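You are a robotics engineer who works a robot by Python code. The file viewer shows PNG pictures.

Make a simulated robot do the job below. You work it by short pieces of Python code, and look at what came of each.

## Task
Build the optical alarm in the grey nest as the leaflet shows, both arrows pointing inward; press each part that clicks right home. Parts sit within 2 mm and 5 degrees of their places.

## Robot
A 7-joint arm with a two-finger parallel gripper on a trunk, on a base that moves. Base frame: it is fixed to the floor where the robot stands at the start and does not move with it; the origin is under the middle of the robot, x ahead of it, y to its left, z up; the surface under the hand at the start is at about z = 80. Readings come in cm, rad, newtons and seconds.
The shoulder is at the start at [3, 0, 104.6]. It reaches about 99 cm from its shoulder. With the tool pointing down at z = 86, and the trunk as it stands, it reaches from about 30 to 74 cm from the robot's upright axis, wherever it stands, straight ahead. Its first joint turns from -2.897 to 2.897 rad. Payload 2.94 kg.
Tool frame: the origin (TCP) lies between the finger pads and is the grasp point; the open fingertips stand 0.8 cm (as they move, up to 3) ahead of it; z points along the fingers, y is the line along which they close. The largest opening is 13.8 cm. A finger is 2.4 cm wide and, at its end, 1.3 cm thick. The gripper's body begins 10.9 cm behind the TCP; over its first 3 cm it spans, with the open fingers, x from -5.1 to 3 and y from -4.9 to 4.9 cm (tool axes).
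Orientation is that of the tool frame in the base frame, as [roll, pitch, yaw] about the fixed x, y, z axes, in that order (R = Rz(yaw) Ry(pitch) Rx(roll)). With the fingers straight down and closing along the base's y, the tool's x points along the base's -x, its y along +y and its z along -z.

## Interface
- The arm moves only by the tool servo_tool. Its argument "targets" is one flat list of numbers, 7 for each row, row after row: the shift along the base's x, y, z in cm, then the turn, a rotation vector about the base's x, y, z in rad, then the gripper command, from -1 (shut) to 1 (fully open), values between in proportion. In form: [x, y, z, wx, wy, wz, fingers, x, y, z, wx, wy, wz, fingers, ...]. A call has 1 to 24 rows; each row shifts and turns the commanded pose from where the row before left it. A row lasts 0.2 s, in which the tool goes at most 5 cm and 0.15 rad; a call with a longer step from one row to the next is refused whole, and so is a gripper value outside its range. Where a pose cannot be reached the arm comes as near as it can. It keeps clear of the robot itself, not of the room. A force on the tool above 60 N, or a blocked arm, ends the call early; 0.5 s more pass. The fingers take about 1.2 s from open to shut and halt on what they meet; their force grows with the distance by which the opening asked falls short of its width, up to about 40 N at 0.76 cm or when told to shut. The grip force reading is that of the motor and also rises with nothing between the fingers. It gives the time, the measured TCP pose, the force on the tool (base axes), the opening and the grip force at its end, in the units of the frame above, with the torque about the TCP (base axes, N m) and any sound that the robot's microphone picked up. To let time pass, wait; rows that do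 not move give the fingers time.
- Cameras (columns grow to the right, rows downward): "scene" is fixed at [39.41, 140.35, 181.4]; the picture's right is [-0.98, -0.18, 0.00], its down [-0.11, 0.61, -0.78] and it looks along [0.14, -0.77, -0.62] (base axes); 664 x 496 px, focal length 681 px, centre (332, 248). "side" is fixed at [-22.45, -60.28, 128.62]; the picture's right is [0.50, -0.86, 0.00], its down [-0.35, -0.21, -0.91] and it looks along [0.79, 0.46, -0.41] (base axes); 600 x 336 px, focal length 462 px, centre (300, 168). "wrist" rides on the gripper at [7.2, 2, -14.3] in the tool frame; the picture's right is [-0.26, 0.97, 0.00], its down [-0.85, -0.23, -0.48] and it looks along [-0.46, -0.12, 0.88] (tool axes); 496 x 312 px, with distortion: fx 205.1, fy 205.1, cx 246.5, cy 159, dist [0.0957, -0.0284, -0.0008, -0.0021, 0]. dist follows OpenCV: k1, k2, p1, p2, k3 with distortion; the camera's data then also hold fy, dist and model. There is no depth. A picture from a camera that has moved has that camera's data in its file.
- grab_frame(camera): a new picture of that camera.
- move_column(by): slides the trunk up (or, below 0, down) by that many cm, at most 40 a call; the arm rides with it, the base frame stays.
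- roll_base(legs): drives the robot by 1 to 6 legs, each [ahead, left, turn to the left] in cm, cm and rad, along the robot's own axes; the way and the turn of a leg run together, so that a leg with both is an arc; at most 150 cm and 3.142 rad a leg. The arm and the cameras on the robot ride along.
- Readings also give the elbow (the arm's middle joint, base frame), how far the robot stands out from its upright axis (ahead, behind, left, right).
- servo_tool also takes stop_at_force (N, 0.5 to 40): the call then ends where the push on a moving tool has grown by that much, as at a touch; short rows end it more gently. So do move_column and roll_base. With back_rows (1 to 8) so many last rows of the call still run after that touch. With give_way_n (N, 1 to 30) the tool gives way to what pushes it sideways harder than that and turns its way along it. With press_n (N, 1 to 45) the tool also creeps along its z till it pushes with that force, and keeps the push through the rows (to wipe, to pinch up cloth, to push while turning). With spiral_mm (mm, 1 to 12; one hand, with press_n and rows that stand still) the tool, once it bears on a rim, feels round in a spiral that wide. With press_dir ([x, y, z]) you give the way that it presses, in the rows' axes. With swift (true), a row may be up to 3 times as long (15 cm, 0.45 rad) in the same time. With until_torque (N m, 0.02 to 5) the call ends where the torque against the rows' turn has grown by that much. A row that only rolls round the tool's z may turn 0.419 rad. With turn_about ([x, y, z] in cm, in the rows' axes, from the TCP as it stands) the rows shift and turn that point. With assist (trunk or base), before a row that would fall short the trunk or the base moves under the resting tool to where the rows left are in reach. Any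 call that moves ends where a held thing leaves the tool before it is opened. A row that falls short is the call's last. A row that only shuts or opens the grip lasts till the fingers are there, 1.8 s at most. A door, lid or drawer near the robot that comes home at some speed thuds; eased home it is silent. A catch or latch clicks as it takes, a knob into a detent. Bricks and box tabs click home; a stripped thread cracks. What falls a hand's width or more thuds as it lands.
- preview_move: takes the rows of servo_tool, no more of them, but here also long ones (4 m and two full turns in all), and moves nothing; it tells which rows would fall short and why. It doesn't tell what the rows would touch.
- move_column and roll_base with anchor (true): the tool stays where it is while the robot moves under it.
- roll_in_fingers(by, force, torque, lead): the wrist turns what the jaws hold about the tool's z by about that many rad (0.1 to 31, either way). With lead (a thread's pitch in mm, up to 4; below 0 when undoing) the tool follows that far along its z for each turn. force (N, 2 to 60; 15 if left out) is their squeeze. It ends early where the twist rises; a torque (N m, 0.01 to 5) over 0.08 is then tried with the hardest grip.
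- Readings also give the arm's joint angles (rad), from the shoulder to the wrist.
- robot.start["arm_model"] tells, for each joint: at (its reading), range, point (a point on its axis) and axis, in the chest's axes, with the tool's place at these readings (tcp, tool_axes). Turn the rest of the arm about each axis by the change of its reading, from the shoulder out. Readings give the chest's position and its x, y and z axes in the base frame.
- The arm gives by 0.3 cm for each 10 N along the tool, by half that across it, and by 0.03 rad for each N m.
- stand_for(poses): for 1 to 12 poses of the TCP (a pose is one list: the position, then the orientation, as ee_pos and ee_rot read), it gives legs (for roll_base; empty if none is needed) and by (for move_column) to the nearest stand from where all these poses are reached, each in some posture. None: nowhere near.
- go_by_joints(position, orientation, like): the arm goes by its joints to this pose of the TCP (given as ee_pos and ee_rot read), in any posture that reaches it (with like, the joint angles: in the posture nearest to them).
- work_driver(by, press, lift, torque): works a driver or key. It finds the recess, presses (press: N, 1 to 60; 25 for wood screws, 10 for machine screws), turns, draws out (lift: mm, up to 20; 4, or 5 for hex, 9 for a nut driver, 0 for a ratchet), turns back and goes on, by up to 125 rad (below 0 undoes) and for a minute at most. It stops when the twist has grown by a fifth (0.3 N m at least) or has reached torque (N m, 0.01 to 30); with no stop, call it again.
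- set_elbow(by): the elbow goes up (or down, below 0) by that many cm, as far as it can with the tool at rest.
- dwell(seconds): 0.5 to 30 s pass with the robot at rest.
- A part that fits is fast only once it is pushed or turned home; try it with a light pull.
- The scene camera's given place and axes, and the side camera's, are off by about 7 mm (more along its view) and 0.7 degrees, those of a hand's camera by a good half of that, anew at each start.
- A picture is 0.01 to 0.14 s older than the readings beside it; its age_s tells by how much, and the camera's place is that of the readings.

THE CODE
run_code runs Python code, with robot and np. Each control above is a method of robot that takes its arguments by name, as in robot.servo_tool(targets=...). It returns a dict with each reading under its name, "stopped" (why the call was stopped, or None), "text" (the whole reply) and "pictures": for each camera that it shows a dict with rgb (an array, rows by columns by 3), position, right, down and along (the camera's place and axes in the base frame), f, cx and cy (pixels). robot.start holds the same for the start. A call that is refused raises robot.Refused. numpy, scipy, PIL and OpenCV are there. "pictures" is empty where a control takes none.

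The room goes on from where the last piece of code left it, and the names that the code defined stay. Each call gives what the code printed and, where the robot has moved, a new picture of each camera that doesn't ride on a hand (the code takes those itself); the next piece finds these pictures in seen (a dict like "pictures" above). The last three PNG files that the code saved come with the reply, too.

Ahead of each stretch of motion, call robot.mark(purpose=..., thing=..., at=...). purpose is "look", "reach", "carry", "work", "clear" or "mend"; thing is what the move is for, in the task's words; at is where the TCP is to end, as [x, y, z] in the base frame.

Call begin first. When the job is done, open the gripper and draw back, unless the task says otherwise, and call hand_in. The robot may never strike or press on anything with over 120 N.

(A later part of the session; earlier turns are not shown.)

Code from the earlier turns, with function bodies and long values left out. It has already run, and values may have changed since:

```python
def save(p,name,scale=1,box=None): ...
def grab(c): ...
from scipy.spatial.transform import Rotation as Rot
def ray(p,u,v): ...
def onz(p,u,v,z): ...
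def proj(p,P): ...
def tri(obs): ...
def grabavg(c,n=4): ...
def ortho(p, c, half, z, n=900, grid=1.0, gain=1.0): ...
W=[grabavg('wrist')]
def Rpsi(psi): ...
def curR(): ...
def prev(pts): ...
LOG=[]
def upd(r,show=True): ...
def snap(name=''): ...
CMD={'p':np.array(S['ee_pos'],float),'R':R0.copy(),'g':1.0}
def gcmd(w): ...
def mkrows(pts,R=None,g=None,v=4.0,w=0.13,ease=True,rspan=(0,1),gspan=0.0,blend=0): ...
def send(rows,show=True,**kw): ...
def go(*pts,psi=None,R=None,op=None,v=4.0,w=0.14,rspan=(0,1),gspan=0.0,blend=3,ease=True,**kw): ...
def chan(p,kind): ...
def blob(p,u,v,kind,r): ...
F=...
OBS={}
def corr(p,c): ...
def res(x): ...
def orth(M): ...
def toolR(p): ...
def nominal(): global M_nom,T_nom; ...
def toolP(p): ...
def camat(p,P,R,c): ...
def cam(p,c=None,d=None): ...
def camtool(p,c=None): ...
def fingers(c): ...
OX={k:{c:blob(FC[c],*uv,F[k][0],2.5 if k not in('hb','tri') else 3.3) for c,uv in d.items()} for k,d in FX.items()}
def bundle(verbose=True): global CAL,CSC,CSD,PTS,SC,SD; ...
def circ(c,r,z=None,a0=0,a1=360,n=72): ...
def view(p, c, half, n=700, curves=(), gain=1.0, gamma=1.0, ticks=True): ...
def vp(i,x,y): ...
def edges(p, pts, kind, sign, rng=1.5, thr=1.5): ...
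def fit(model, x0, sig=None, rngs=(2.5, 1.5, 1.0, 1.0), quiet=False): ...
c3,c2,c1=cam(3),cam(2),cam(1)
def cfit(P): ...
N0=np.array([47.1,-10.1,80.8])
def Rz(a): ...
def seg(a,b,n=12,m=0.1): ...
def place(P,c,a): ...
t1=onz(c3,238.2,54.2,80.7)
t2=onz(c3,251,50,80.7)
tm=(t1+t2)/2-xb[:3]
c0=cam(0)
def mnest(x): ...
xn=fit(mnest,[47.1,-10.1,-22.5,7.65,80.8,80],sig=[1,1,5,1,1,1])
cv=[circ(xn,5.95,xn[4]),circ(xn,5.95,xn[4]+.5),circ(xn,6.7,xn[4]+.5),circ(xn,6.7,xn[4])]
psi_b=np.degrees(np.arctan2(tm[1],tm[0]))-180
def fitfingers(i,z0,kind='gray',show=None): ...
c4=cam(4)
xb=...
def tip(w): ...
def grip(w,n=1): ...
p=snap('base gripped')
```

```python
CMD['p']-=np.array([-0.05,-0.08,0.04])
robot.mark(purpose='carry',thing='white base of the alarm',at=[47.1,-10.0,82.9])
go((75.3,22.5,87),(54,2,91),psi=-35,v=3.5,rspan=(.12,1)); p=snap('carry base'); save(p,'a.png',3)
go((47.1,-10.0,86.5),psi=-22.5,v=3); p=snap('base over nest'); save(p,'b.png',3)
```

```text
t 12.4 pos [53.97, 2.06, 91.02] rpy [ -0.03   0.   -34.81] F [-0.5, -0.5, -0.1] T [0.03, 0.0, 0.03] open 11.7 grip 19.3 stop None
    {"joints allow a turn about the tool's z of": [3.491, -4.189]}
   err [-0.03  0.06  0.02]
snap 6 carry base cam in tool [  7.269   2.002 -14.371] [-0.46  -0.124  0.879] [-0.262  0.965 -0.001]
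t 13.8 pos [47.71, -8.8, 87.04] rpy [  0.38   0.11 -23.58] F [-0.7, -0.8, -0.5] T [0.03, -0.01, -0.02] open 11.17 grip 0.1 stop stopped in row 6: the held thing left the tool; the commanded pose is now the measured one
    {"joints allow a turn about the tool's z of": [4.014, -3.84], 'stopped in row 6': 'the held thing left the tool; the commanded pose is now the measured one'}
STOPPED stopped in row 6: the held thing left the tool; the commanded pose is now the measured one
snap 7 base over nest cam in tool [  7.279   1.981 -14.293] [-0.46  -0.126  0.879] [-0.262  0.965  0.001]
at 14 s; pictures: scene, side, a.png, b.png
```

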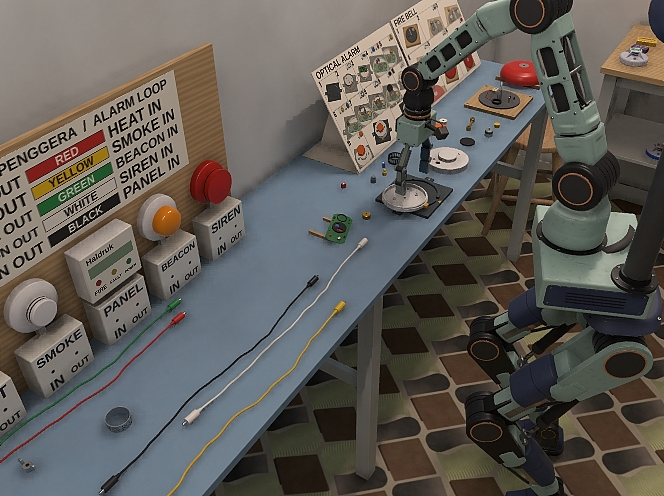

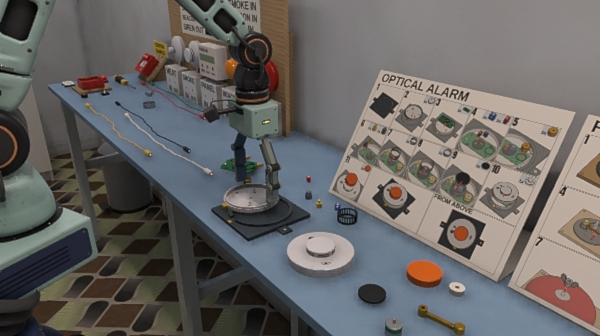

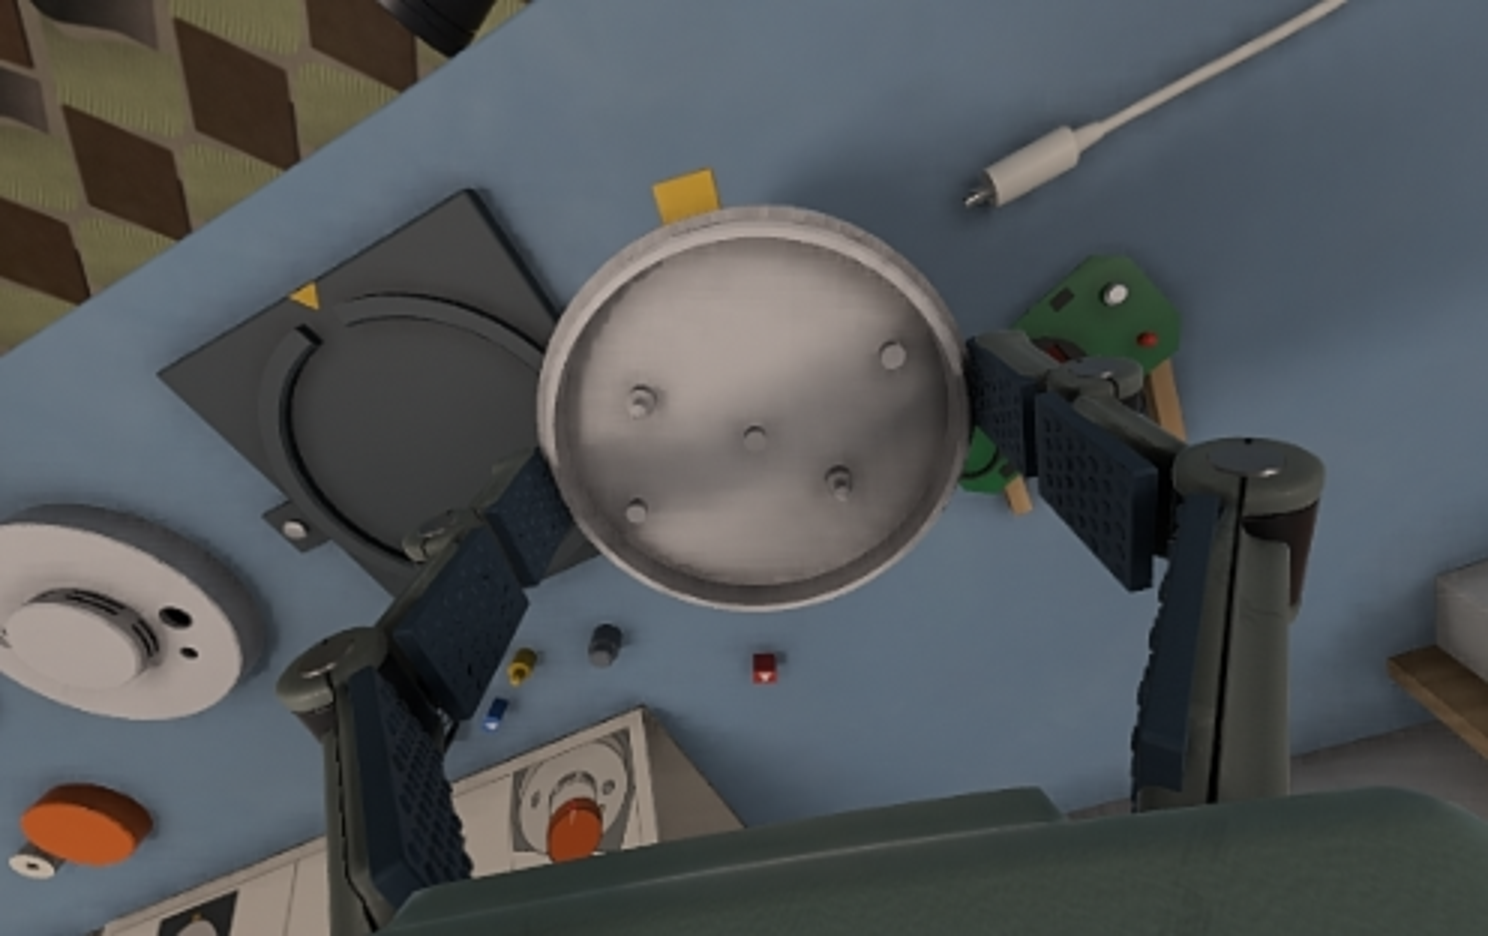

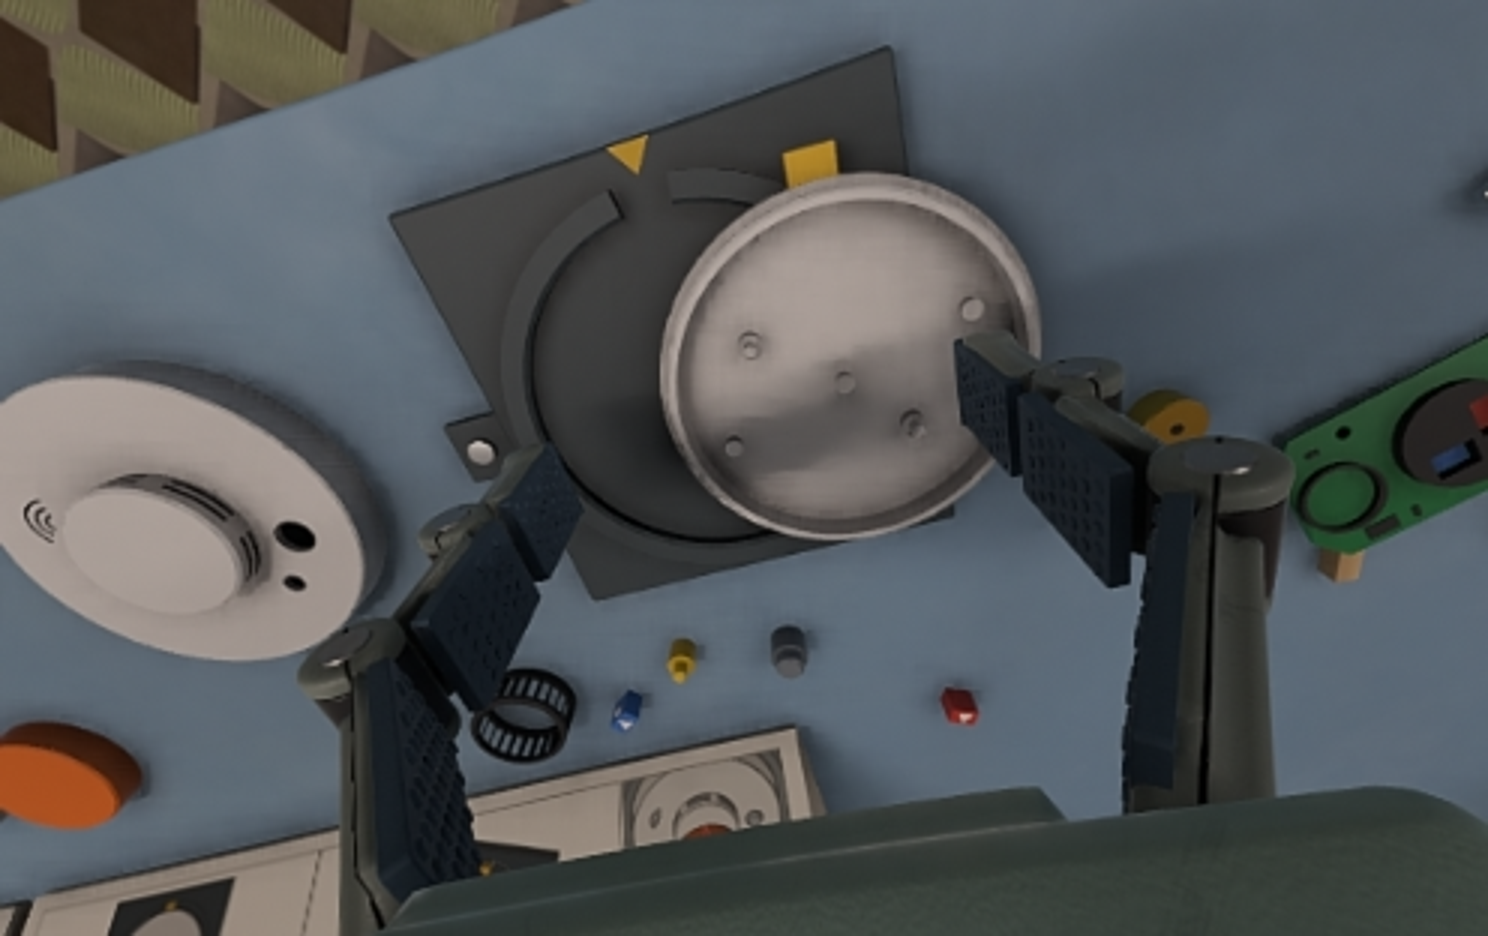

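```python
for i in (5,6):
    q=camtool(W[i]); x=fit(lambda x:[(q,circ(x,5.315),'gray',-1),(q,circ(x,5.583,a0=110,a1=250),'R',1)],[-.2,0,.85])
fitfingers(7,1.85); print(tip(11.17),tip(11.7))
ims=[]
for i in (5,6):
    q=camtool(W[i]); ims.append(np.hstack([view(q,[0,sy*5.85,0.8],2.6,800,[seg((-1.16,sy*5.85,1.67),(1.16,sy*5.85,1.67),m=0)] if i==5 else [],gain=1.3,gamma=.6) for sy in(-1,1)]))
save(np.vstack(ims),'a.png')
print(LOG[-1]['text'])
```

```text
fit [-0.094 -0.006  0.946] [(72, 0.1, 0.24), (71, -0.1, 0.23)]
fit [-0.094 -0.007  0.953] [(65, 0.1, 0.2), (72, -0.1, 0.21)]
fit [2.075 0.008 0.073] [(10, -0.16, 0.42), (12, -0.06, 0.35), (12, -0.1, 0.16), (10, -0.12, 0.24)]
1.8480000595589585 1.6744622504078235
clock: 13.8
ee_pos: [47.71, -8.8, 87.04]
ee_rot: [3.135, -0.002, 2.73]
ft_force: [-0.7, -0.8, -0.5]
wrist_torque: [0.03, -0.01, -0.02]
opening: 11.17
grip_force: 0.1
joint angles: [0.513, 0.375, -0.052, 1.995, 0.037, 0.773, -0.176]
elbow: [25.29, 5.95, 136.79]
joints allow a turn about the tool's z of: [4.014, -3.84]
trunk travel left (down, up): [-26.7, 18.7]
robot x, y, heading: [8.1, 14.2, -0.0]
stands out: [45.0, 28.3, 28.3, 30.3]
chest position: [7.98, 13.85, 104.68]
chest axes: [[1.0, 0.0, 0.0003], [0.0, 1.0, 0.0004], [-0.0003, -0.0004, 1.0]]
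stopped in row 6: the held thing left the tool; the commanded pose is now the measured one
at 14 s; pictures: a.png
```

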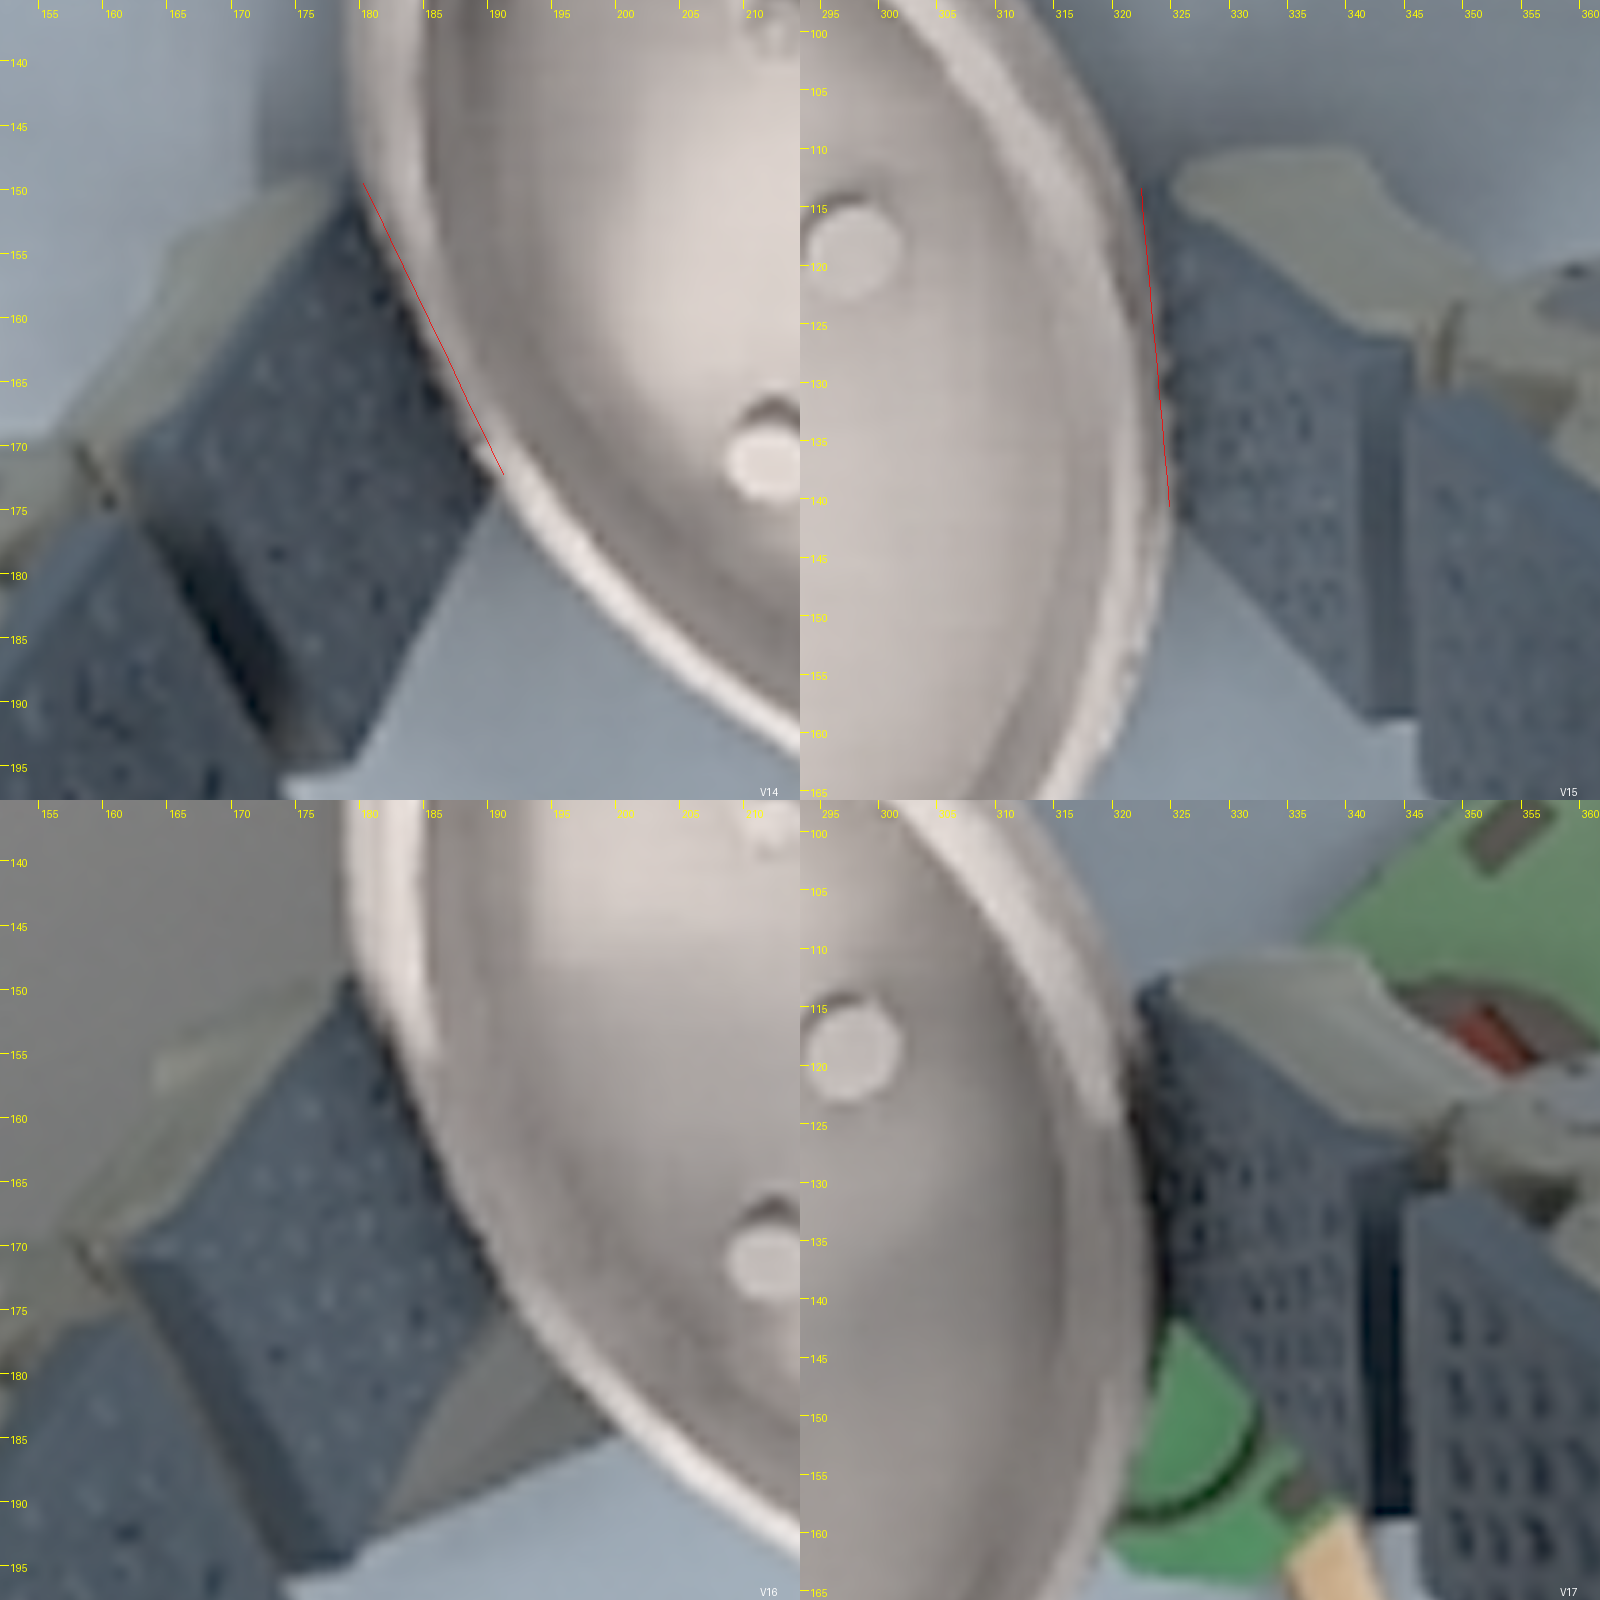

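```python
def addobs(i,d):
    for k,(u,v,r) in d.items(): OBS.setdefault(k,{})[i]=blob(W[i],u/3,v/3,F[k][0],r)
addobs(4,{'sw':(512,709,5),'led':(565,714,4.5),'chipA':(504,724,4),'holeA':(594,739,3),'holeB':(541,813,2.7)})
addobs(6,{'sw':(1115,294,6),'led':(1147,340,5),'chipA':(1062,299,6),'scrR':(294,528,6),'tri':(308,295,8),'hb':(175,617,8),'hs':(189,652,5),'wash':(33,866,4)})
addobs(7,{'scrR':(481,452,7),'tri':(631,153,10),'hb':(293,536,10),'hs':(294,583,6),'buz':(1177,429,4),'holeB':(1343,432,4.5)})
bundle()
c7,c6=cam(7),cam(6); c0,c1,c2=cam(0),cam(1),cam(2)
def mnest(x):
    c=x[:2];a=x[2];h=x[3];zt=x[4];zb=x[5]; out=[]
    cs=[(h,-h),(h,h),(-h,h),(-h,-h)]
    def E(k,z,t0,t1):
        A=np.array((*cs[k],z));B=np.array((*cs[(k+1)%4],z)); return place(seg(A+(B-A)*t0,A+(B-A)*t1,16,0),c,a)
    for p,l in [(c7,[(0,zt,.03,.4),(3,zt,.03,.38),(3,zt,.85,.97),(2,zt,.03,.97)]),(c6,[(3,zt,.03,.38),(3,zt,.62,.8),(2,zt,.03,.97)]),(c2,[(2,zt,.03,.97),(3,zt,.03,.38),(3,zt,.62,.95)]),(c0,[(0,zt,.03,.97),(3,zt,.03,.38),(3,zt,.62,.95)]),(c1,[(0,zt,.03,.97),(3,zt,.03,.38),(3,zt,.62,.95)])]:
        out+=[(p,E(*e),'gray',0) for e in l]
    out+=[(c7,E(1,zt,.7,.97),'gray',-1),(c6,E(1,zt,.65,.97),'gray',-1),(c2,E(1,zt,.62,.97),'gray',-1)]
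    return out
xn=fit(mnest,[47.1,-10.0,-22.5,7.6,80.7,80],sig=[1,1,5,1,1,1],rngs=(1.5,1,1))
cv=[circ(xn,5.97,xn[4]),circ(xn,5.97,xn[4]+.5),circ(xn,6.75,xn[4]+.5)]+[e for p,e,_,_ in mnest(xn) if p is c7]
save(view(c7,N0,10.5,1500,cv,gain=1.8),'a.png')
b=onz(c7,845/3,382/3,81.9); print(b)
xb2=fit(lambda x:[(c7,circ(x,5.315,a0=95,a1=370),'gray',1),(c7,circ(x,5.583,a0=250,a1=370),'R',-1)],[b[0],b[1],82.3])
save(view(c7,xb2,8,1000,[circ(xb2,5.315)],gain=1.2),'b.png')
```

```text
CAL [-0.262 -0.417  0.491  0.278 -0.229 -0.136] +- [0.03  0.032 0.079 0.084 0.077 0.061] 
 [-2.608  0.517  2.427  0.005  0.152 -0.106] [ 1.078 -0.207 -1.094 -0.207 -0.363  1.924] [ 1.161  0.778 -2.509]
0 [ 0.021 -0.058 -0.015 -0.01  -0.006 -0.009]
1 [-0.018 -0.036  0.025 -0.061  0.012 -0.002]
2 [ 0.006  0.027 -0.042  0.051 -0.052 -0.045]
3 [ 0.014 -0.003  0.012 -0.019  0.013 -0.002]
4 [-0.013  0.004 -0.001  0.005 -0.001 -0.005]
6 [-0.002  0.013  0.031  0.003 -0.009 -0.017]
7 [-0.009  0.043 -0.012  0.007  0.006  0.094]
scrR [ 43.819 -18.201  80.524] [[-0.1, 0.4], [-0.2, 0.1], [0.3, -0.6], [0.1, -0.6], [-0.2, 0.0]] []
scrL [50.422 -2.101 80.474] [[0.1, 0.1], [0.0, 0.1], [-0.1, 0.1], [-0.3, 0.0]] [[-0.4, -0.0]]
tri [40.321 -7.299 80.833] [[-0.1, 0.1], [-0.0, -0.1], [0.0, -0.1], [-0.1, -0.1], [0.0, 0.1]] [[0.4, 0.4], [0.2, -0.6]]
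buz [58.153  1.467 81.073] [[-0.0, -0.0], [0.0, -0.0], [0.0, 0.2], [0.1, 0.0], [0.0, -0.1]] [[-0.2, -0.1]]
sw [63.224 12.189 80.901] [[-0.1, -0.1], [0.0, -0.1], [0.1, -0.1], [0.0, 0.0], [0.0, 0.1], [0.0, 0.0]] [[-0.3, -0.4], [-0.3, 0.3]]
led [65.371 11.857 81.259] [[-0.0, -0.1], [0.0, -0.0], [-0.0, -0.0], [-0.1, -0.1], [-0.1, -0.0], [0.0, 0.2]] [[-0.5, -0.5]]
out [87.529 16.766 84.734] [[-0.1, 0.0], [0.0, 0.2], [0.0, -0.0]] [[3.7, 5.8]]
hb [ 41.976 -25.287  81.497] [[-0.2, 0.1], [-0.1, -0.0], [0.3, -0.2], [-0.2, -0.0], [0.1, -0.0]] [[-0.0, 0.1]]
hs [ 43.197 -27.143  81.476] [[0.0, 0.1], [0.1, 0.0], [-0.1, 0.1], [-0.1, -0.0], [0.0, 0.0]] [[-0.1, 0.1]]
wash [ 41.6   -52.554  79.748] [[0.1, -2.3], [-0.2, 0.1], [0.3, 0.4]] [[0.4, -0.3], [0.1, 0.2]]
chipA [62.163 10.906 80.263] [[0.0, -0.1], [-0.1, -0.1], [-0.0, 0.0], [0.1, 0.0], [-0.0, -0.0], [0.1, 0.0]] []
holeA [65.969 10.231 81.218] [[-0.0, 0.0], [0.0, -0.1], [-0.0, 0.0]] []
holeB [61.967  5.722 80.718] [[-0.1, -0.0], [-0.1, 0.1], [0.1, 0.1], [0.0, -0.1], [0.1, -0.1]] []
fit [ 47.118  -9.923 -22.32    7.652  80.688  80.   ] [(16, 0.03, 0.13), (16, -0.07, 0.09), (16, -0.0, 0.06), (15, -0.08, 0.08), (16, -0.0, 0.05), (16, 0.11, 0.05), (15, 0.13, 0.1), (16, 0.01, 0.16), (16, -0.1, 0.06), (16, 0.01, 0.08), (16, 0.02, 0.15), (16, -0.01, 0.15), (16, 0.14, 0.14), (16, 0.02, 0.17), (16, -0.06, 0.1), (16, -0.1, 0.1), (4, -0.3, 0.3), (1, 0.05, 0.0), (2, -0.02, 0.05)]
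[49.32  -6.203 81.9  ]
fit [49.252 -6.217 82.815] [(72, -0.01, 0.13), (68, 0.09, 0.38)]
at 14 s; pictures: a.png, b.png
```

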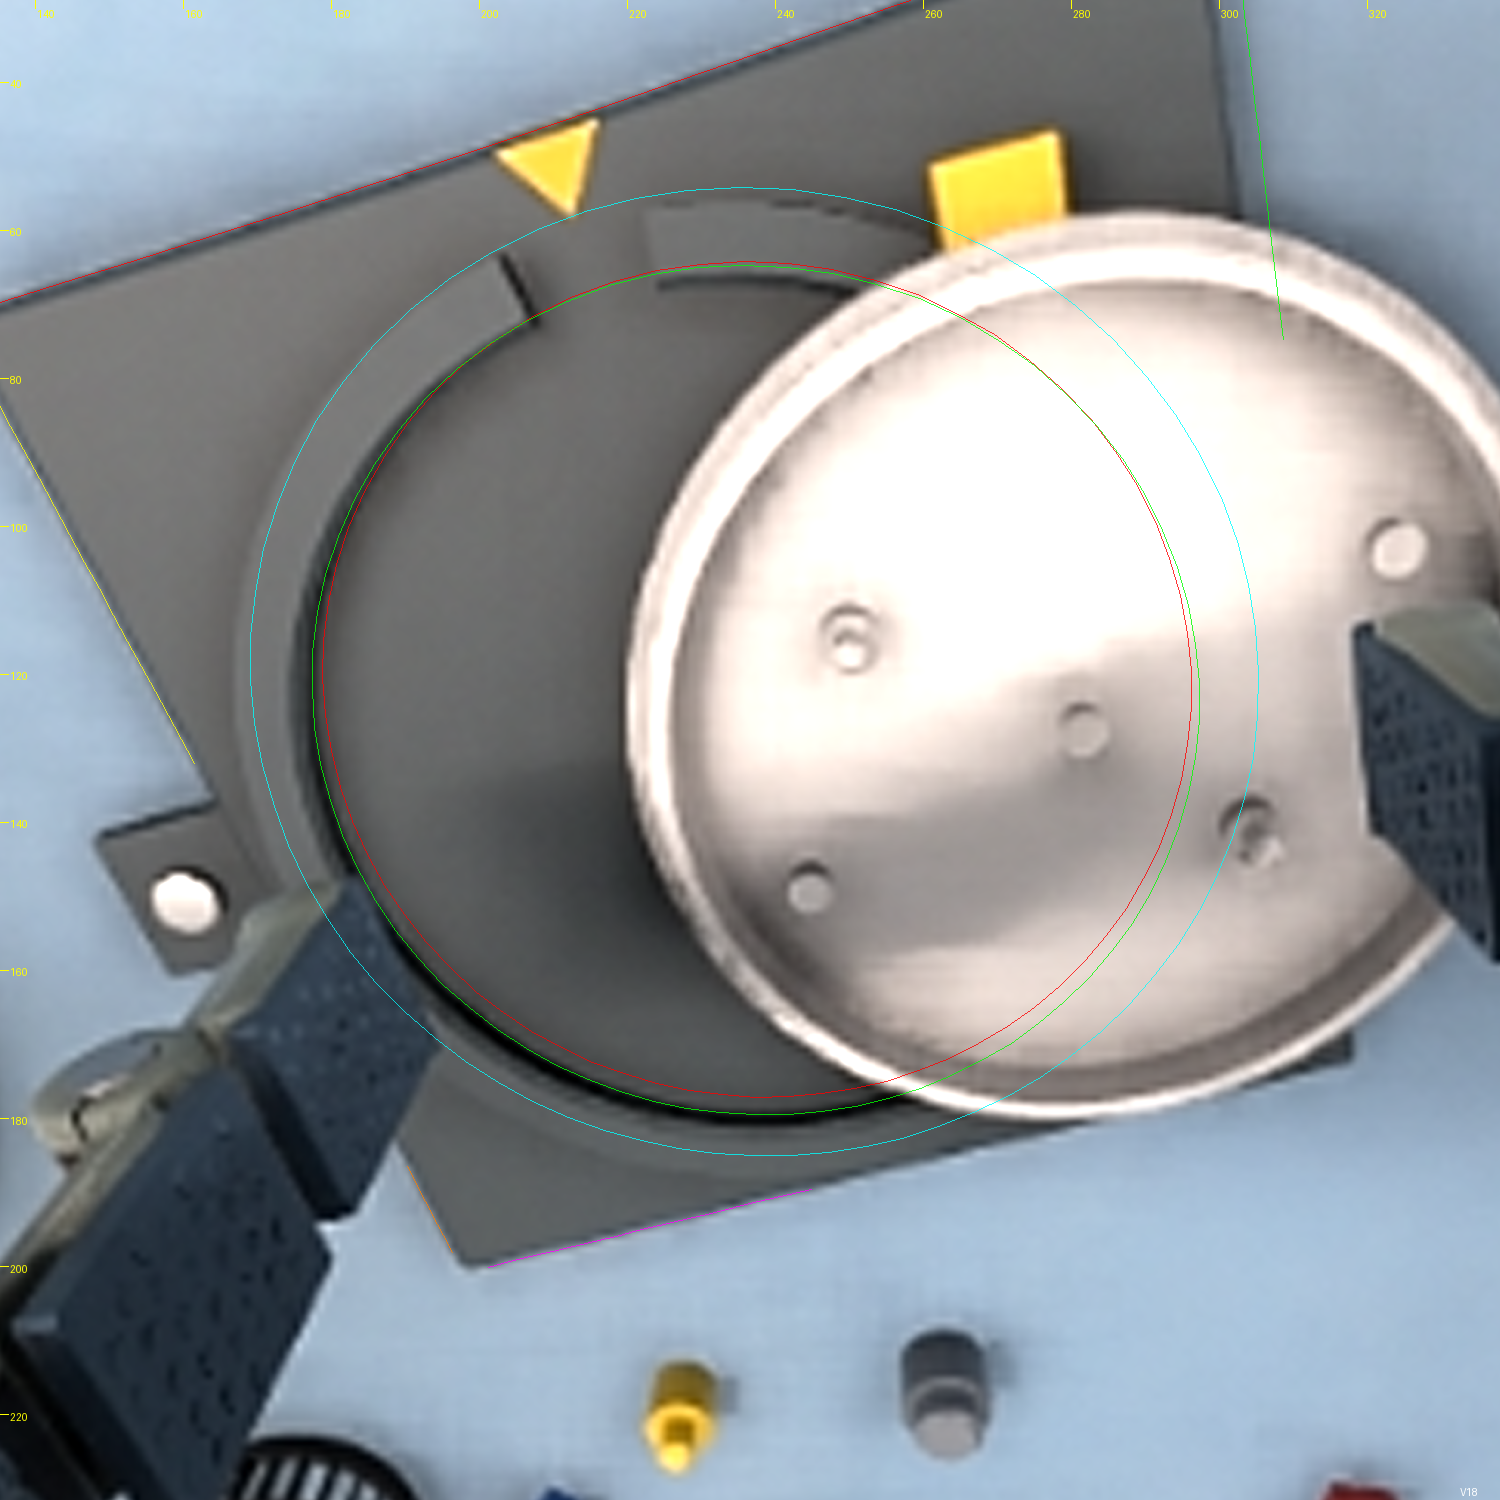

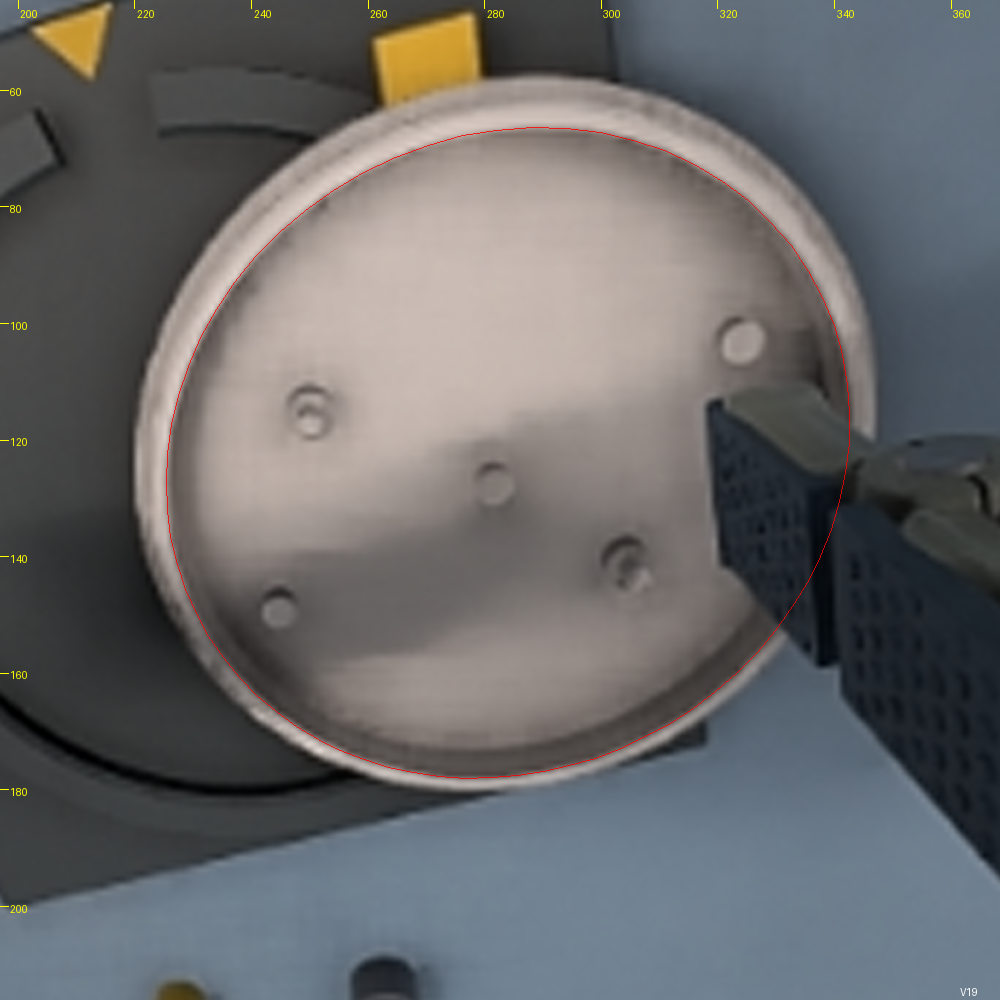

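```python
OX.pop('out',None); OBS.pop('wash'); OX.pop('wash')
c7,c6=cam(7),cam(6)
cA=tri([(c7,391/3,216/3),(c6,159/3,374/3),(c2,74/3,508/3),(c0,180.2,71),(c1,83.7,42.2)]);print(cA)
cB=tri([(c7,198.3,200.2),(c0,182.8,144.5),(c1,103.5,125.7)]);print(cB)
cC=tri([(c7,318.2,171.8),(c0,248.3,151.8),(c1,177.8,134.8)]);print(cC)
cD=tri([(c7,889/3,45/3),(c0,257.7,82.2),(c6,467/3,189/3),(c1,173.5,57.3)]);print(cD)
print(np.mean([c[0] for c in (cA,cB,cC,cD)],0))
P=[(175,110),(175,125),(180,148),(200,171),(220,179),(240,181),(258,178.5),(224,67),(235,66.3),(248,68),(205,72.5),(190,83),(180,97)]
for z in (81.2,81.4,81.6): print(z,cfit([onz(c7,*a,z) for a in P]))
r=cfit([onz(c7,*a,81.4) for a in P])
def mring(x):
    return [(c7,circ(x,x[3],x[2],172,245,30),'gray',1),(c7,circ(x,x[3],x[2],275,345,30),'gray',1),(c7,circ(x,x[3],x[2],125,146,15),'gray',1),
            (c6,circ(x,x[3],x[2],172,275,40),'gray',1),(c6,circ(x,x[3],x[2],90,146,25),'gray',1),(c2,circ(x,x[3],x[2],172,330,40),'gray',1),
            (c7,circ(x,x[3],x[4],275,335,30),'gray',-1),(c6,circ(x,x[3],x[4],190,275,40),'gray',-1),(c2,circ(x,x[3],x[4],190,300,40),'gray',-1)]
xr=fit(mring,[r[0],r[1],81.4,r[2],80.85],rngs=(1.5,1,1))
cv=[circ(xr,xr[3]),circ(xr,xr[3],xr[4])]
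sd1=corr(grabavg('side'),CSD); sc1=corr(grabavg('scene'),CSC)
save(np.vstack([np.hstack([view(p,N0,9,750,cv,gain=2.2) for p in (c7,c6)]),np.hstack([view(p,xb2,9,750,gain=1.3) for p in (sd1,sc1)])]),'a.png')
```

```text
(array([ 37.233, -14.054,  80.6  ]), [array([0.1, 0.4]), array([ 0. , -0.1]), array([-0.4, -0.2]), array([-0.2,  0.3]), array([ 0.3, -0.1])])
(array([ 51.145, -19.642,  80.923]), [array([-0.2,  0.2]), array([ 0. , -0.1]), array([0.1, 0. ])])
(array([56.82 , -6.006, 80.725]), [array([ 0.2, -0.5]), array([-0.1,  0.1]), array([-0.1,  0.1])])
(array([42.828, -0.325, 80.473]), [array([-0.6,  0.7]), array([0.2, 0.3]), array([-0.6, -0.1]), array([ 0.2, -0.2])])
[ 47.007 -10.007  80.68 ]
81.2 [ 47.105 -10.258   6.06 ]
81.4 [ 47.052 -10.201   5.998]
81.6 [ 46.998 -10.144   5.937]
fit [ 47.131 -10.2    81.137   6.07   80.612] [(30, -0.05, 0.37), (25, 0.32, 0.33), (14, 0.04, 0.22), (25, -0.78, 0.47), (25, 0.03, 0.14), (29, 0.25, 0.25), (30, -0.19, 0.32), (37, 0.27, 0.24), (40, -0.19, 0.19)]
at 14 s; pictures: a.png
```

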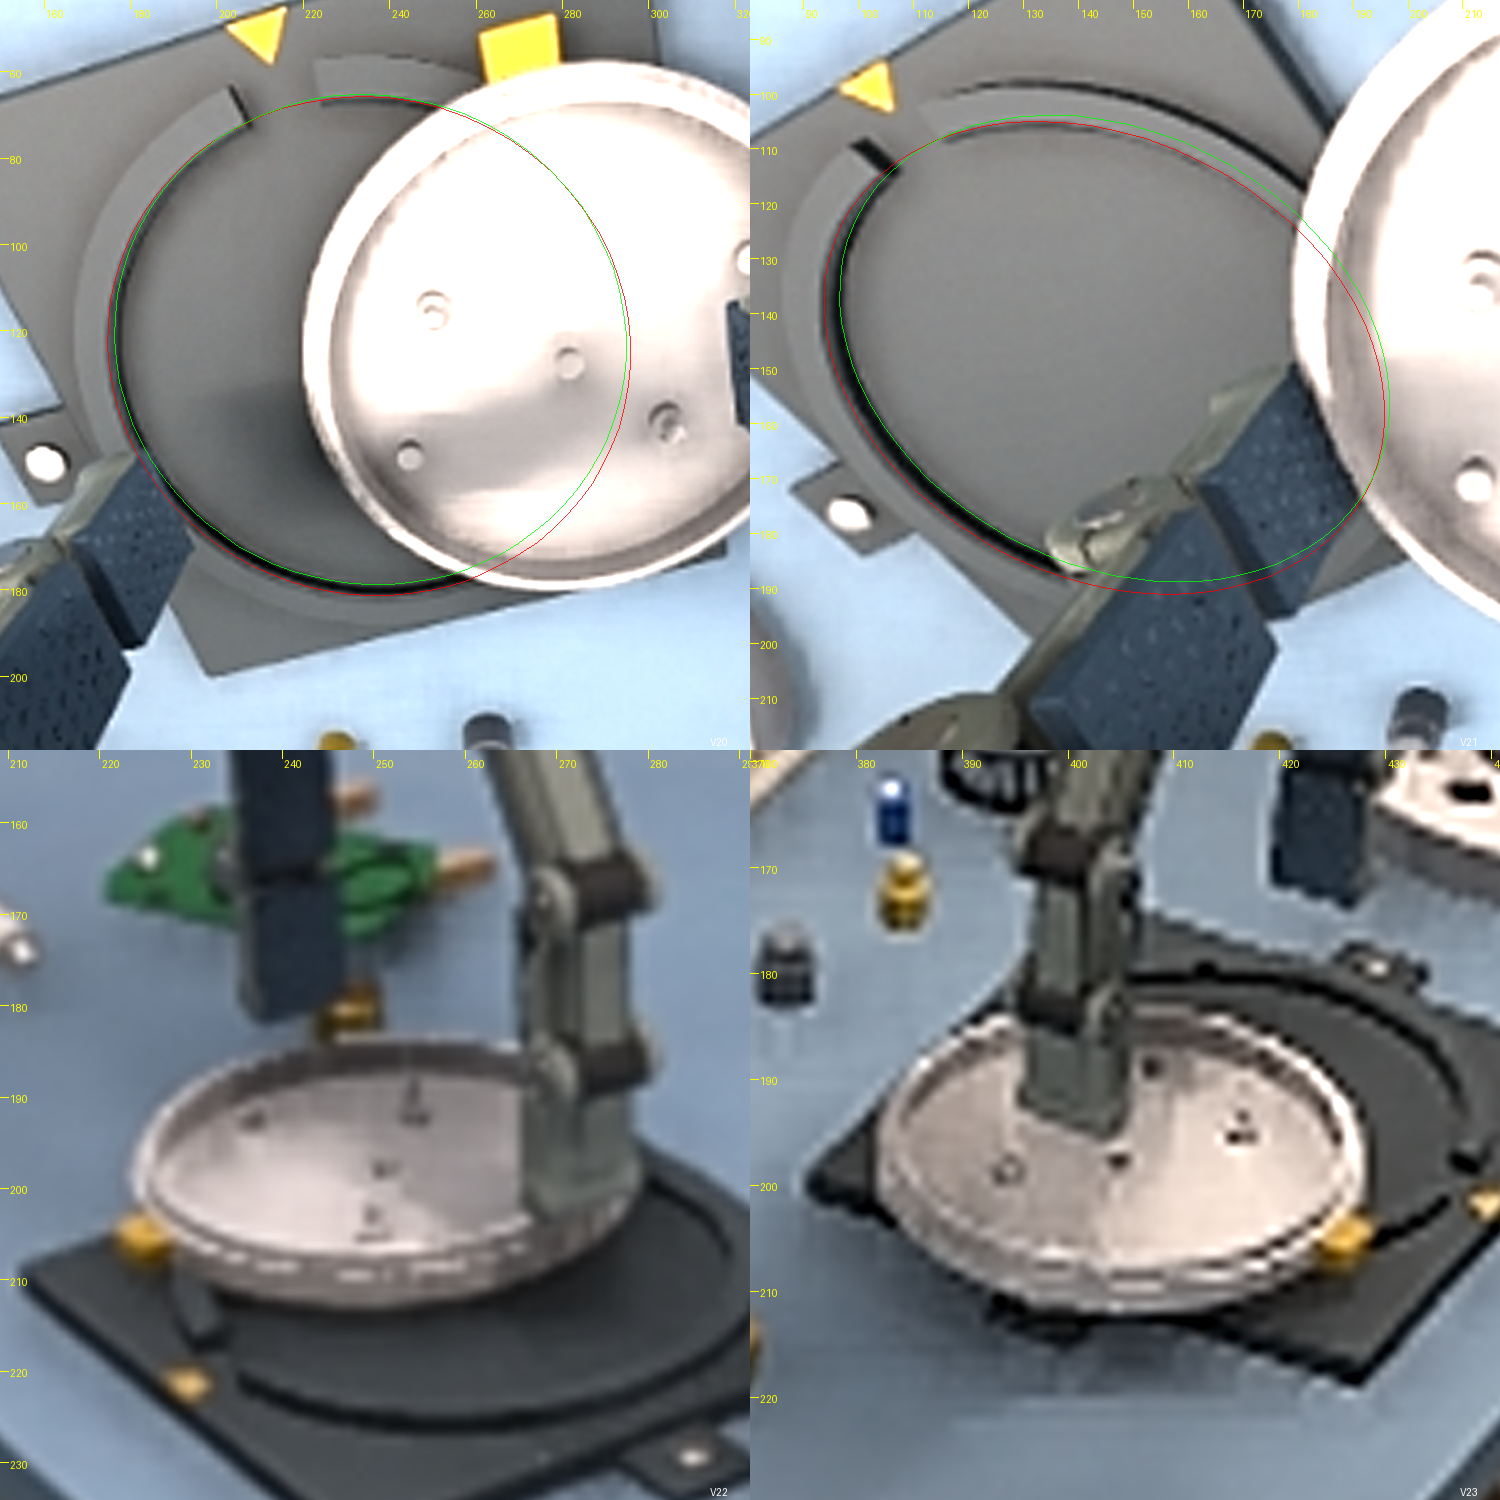

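```python
bundle(False); c7=cam(7)
t1=onz(c7,260.7,51.2,82.1);t2=onz(c7,278.4,46.4,82.1); tm=(t1+t2)/2-xb2; psi_b=np.degrees(np.arctan2(tm[1],tm[0]))-180; print(t1,t2,psi_b)
CMD['R']=curR()
robot.mark(purpose='mend',thing='white base of the alarm',at=[49.3,-6.2,83.4])
go((49.28,-6.21,86),psi=psi_b,op=12.8,v=2); p=snap('regrip hover'); save(p,'a.png',3)
c8=cam(8)
xb3=fit(lambda x:[(c8,circ(x,5.315),'gray',1),(c8,circ(x,5.583,a0=270,a1=390),'R',-1)],xb2)
xb4=fit(lambda x:[(c8,circ(x,x[3]),'gray',1),(c7,circ(x,x[3],a0=95,a1=370),'gray',1)],[*xb3,5.315])
sd1=corr(grabavg('side'),CSD); sc1=corr(grabavg('scene'),CSC)
save(np.hstack([view(p,xb3,9,800,[circ(xb3,5.58),circ(xb3,5.87,xb3[2]-1.15)],gain=1.3) for p in (sd1,sc1)]),'b.png')
```

```text
CAL [-0.292 -0.405  0.492  0.332 -0.134 -0.15 ] +- [0.03  0.031 0.079 0.081 0.079 0.06 ] 
 [-0.341  0.023  0.145 -0.156 -0.681  0.383] [-0.15  -0.139  0.028  0.079  0.091  0.152] [ 1.16   0.783 -2.509]
[42.9 -4.  82.1] [43.516 -2.725 82.1  ] -25.28564122756393
t 14.9 pos [49.26, -6.31, 85.96] rpy [  0.03  -0.23 -25.13] F [-0.2, -0.4, -0.6] T [0.01, 0.0, 0.01] open 12.86 grip 0.1 stop None
    {"joints allow a turn about the tool's z of": [4.014, -3.84]}
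   err [-0.02 -0.1  -0.04]
snap 8 regrip hover cam in tool [  7.38    2.065 -14.338] [-0.459 -0.126  0.88 ] [-0.261  0.965  0.002]
fit [49.311 -6.219 82.814] [(71, -0.1, 0.14), (72, 0.1, 0.21)]
fit [49.316 -6.233 82.731  5.347] [(72, -0.0, 0.31), (72, -0.05, 0.29)]
at 15 s; pictures: scene, side, a.png, b.png
```

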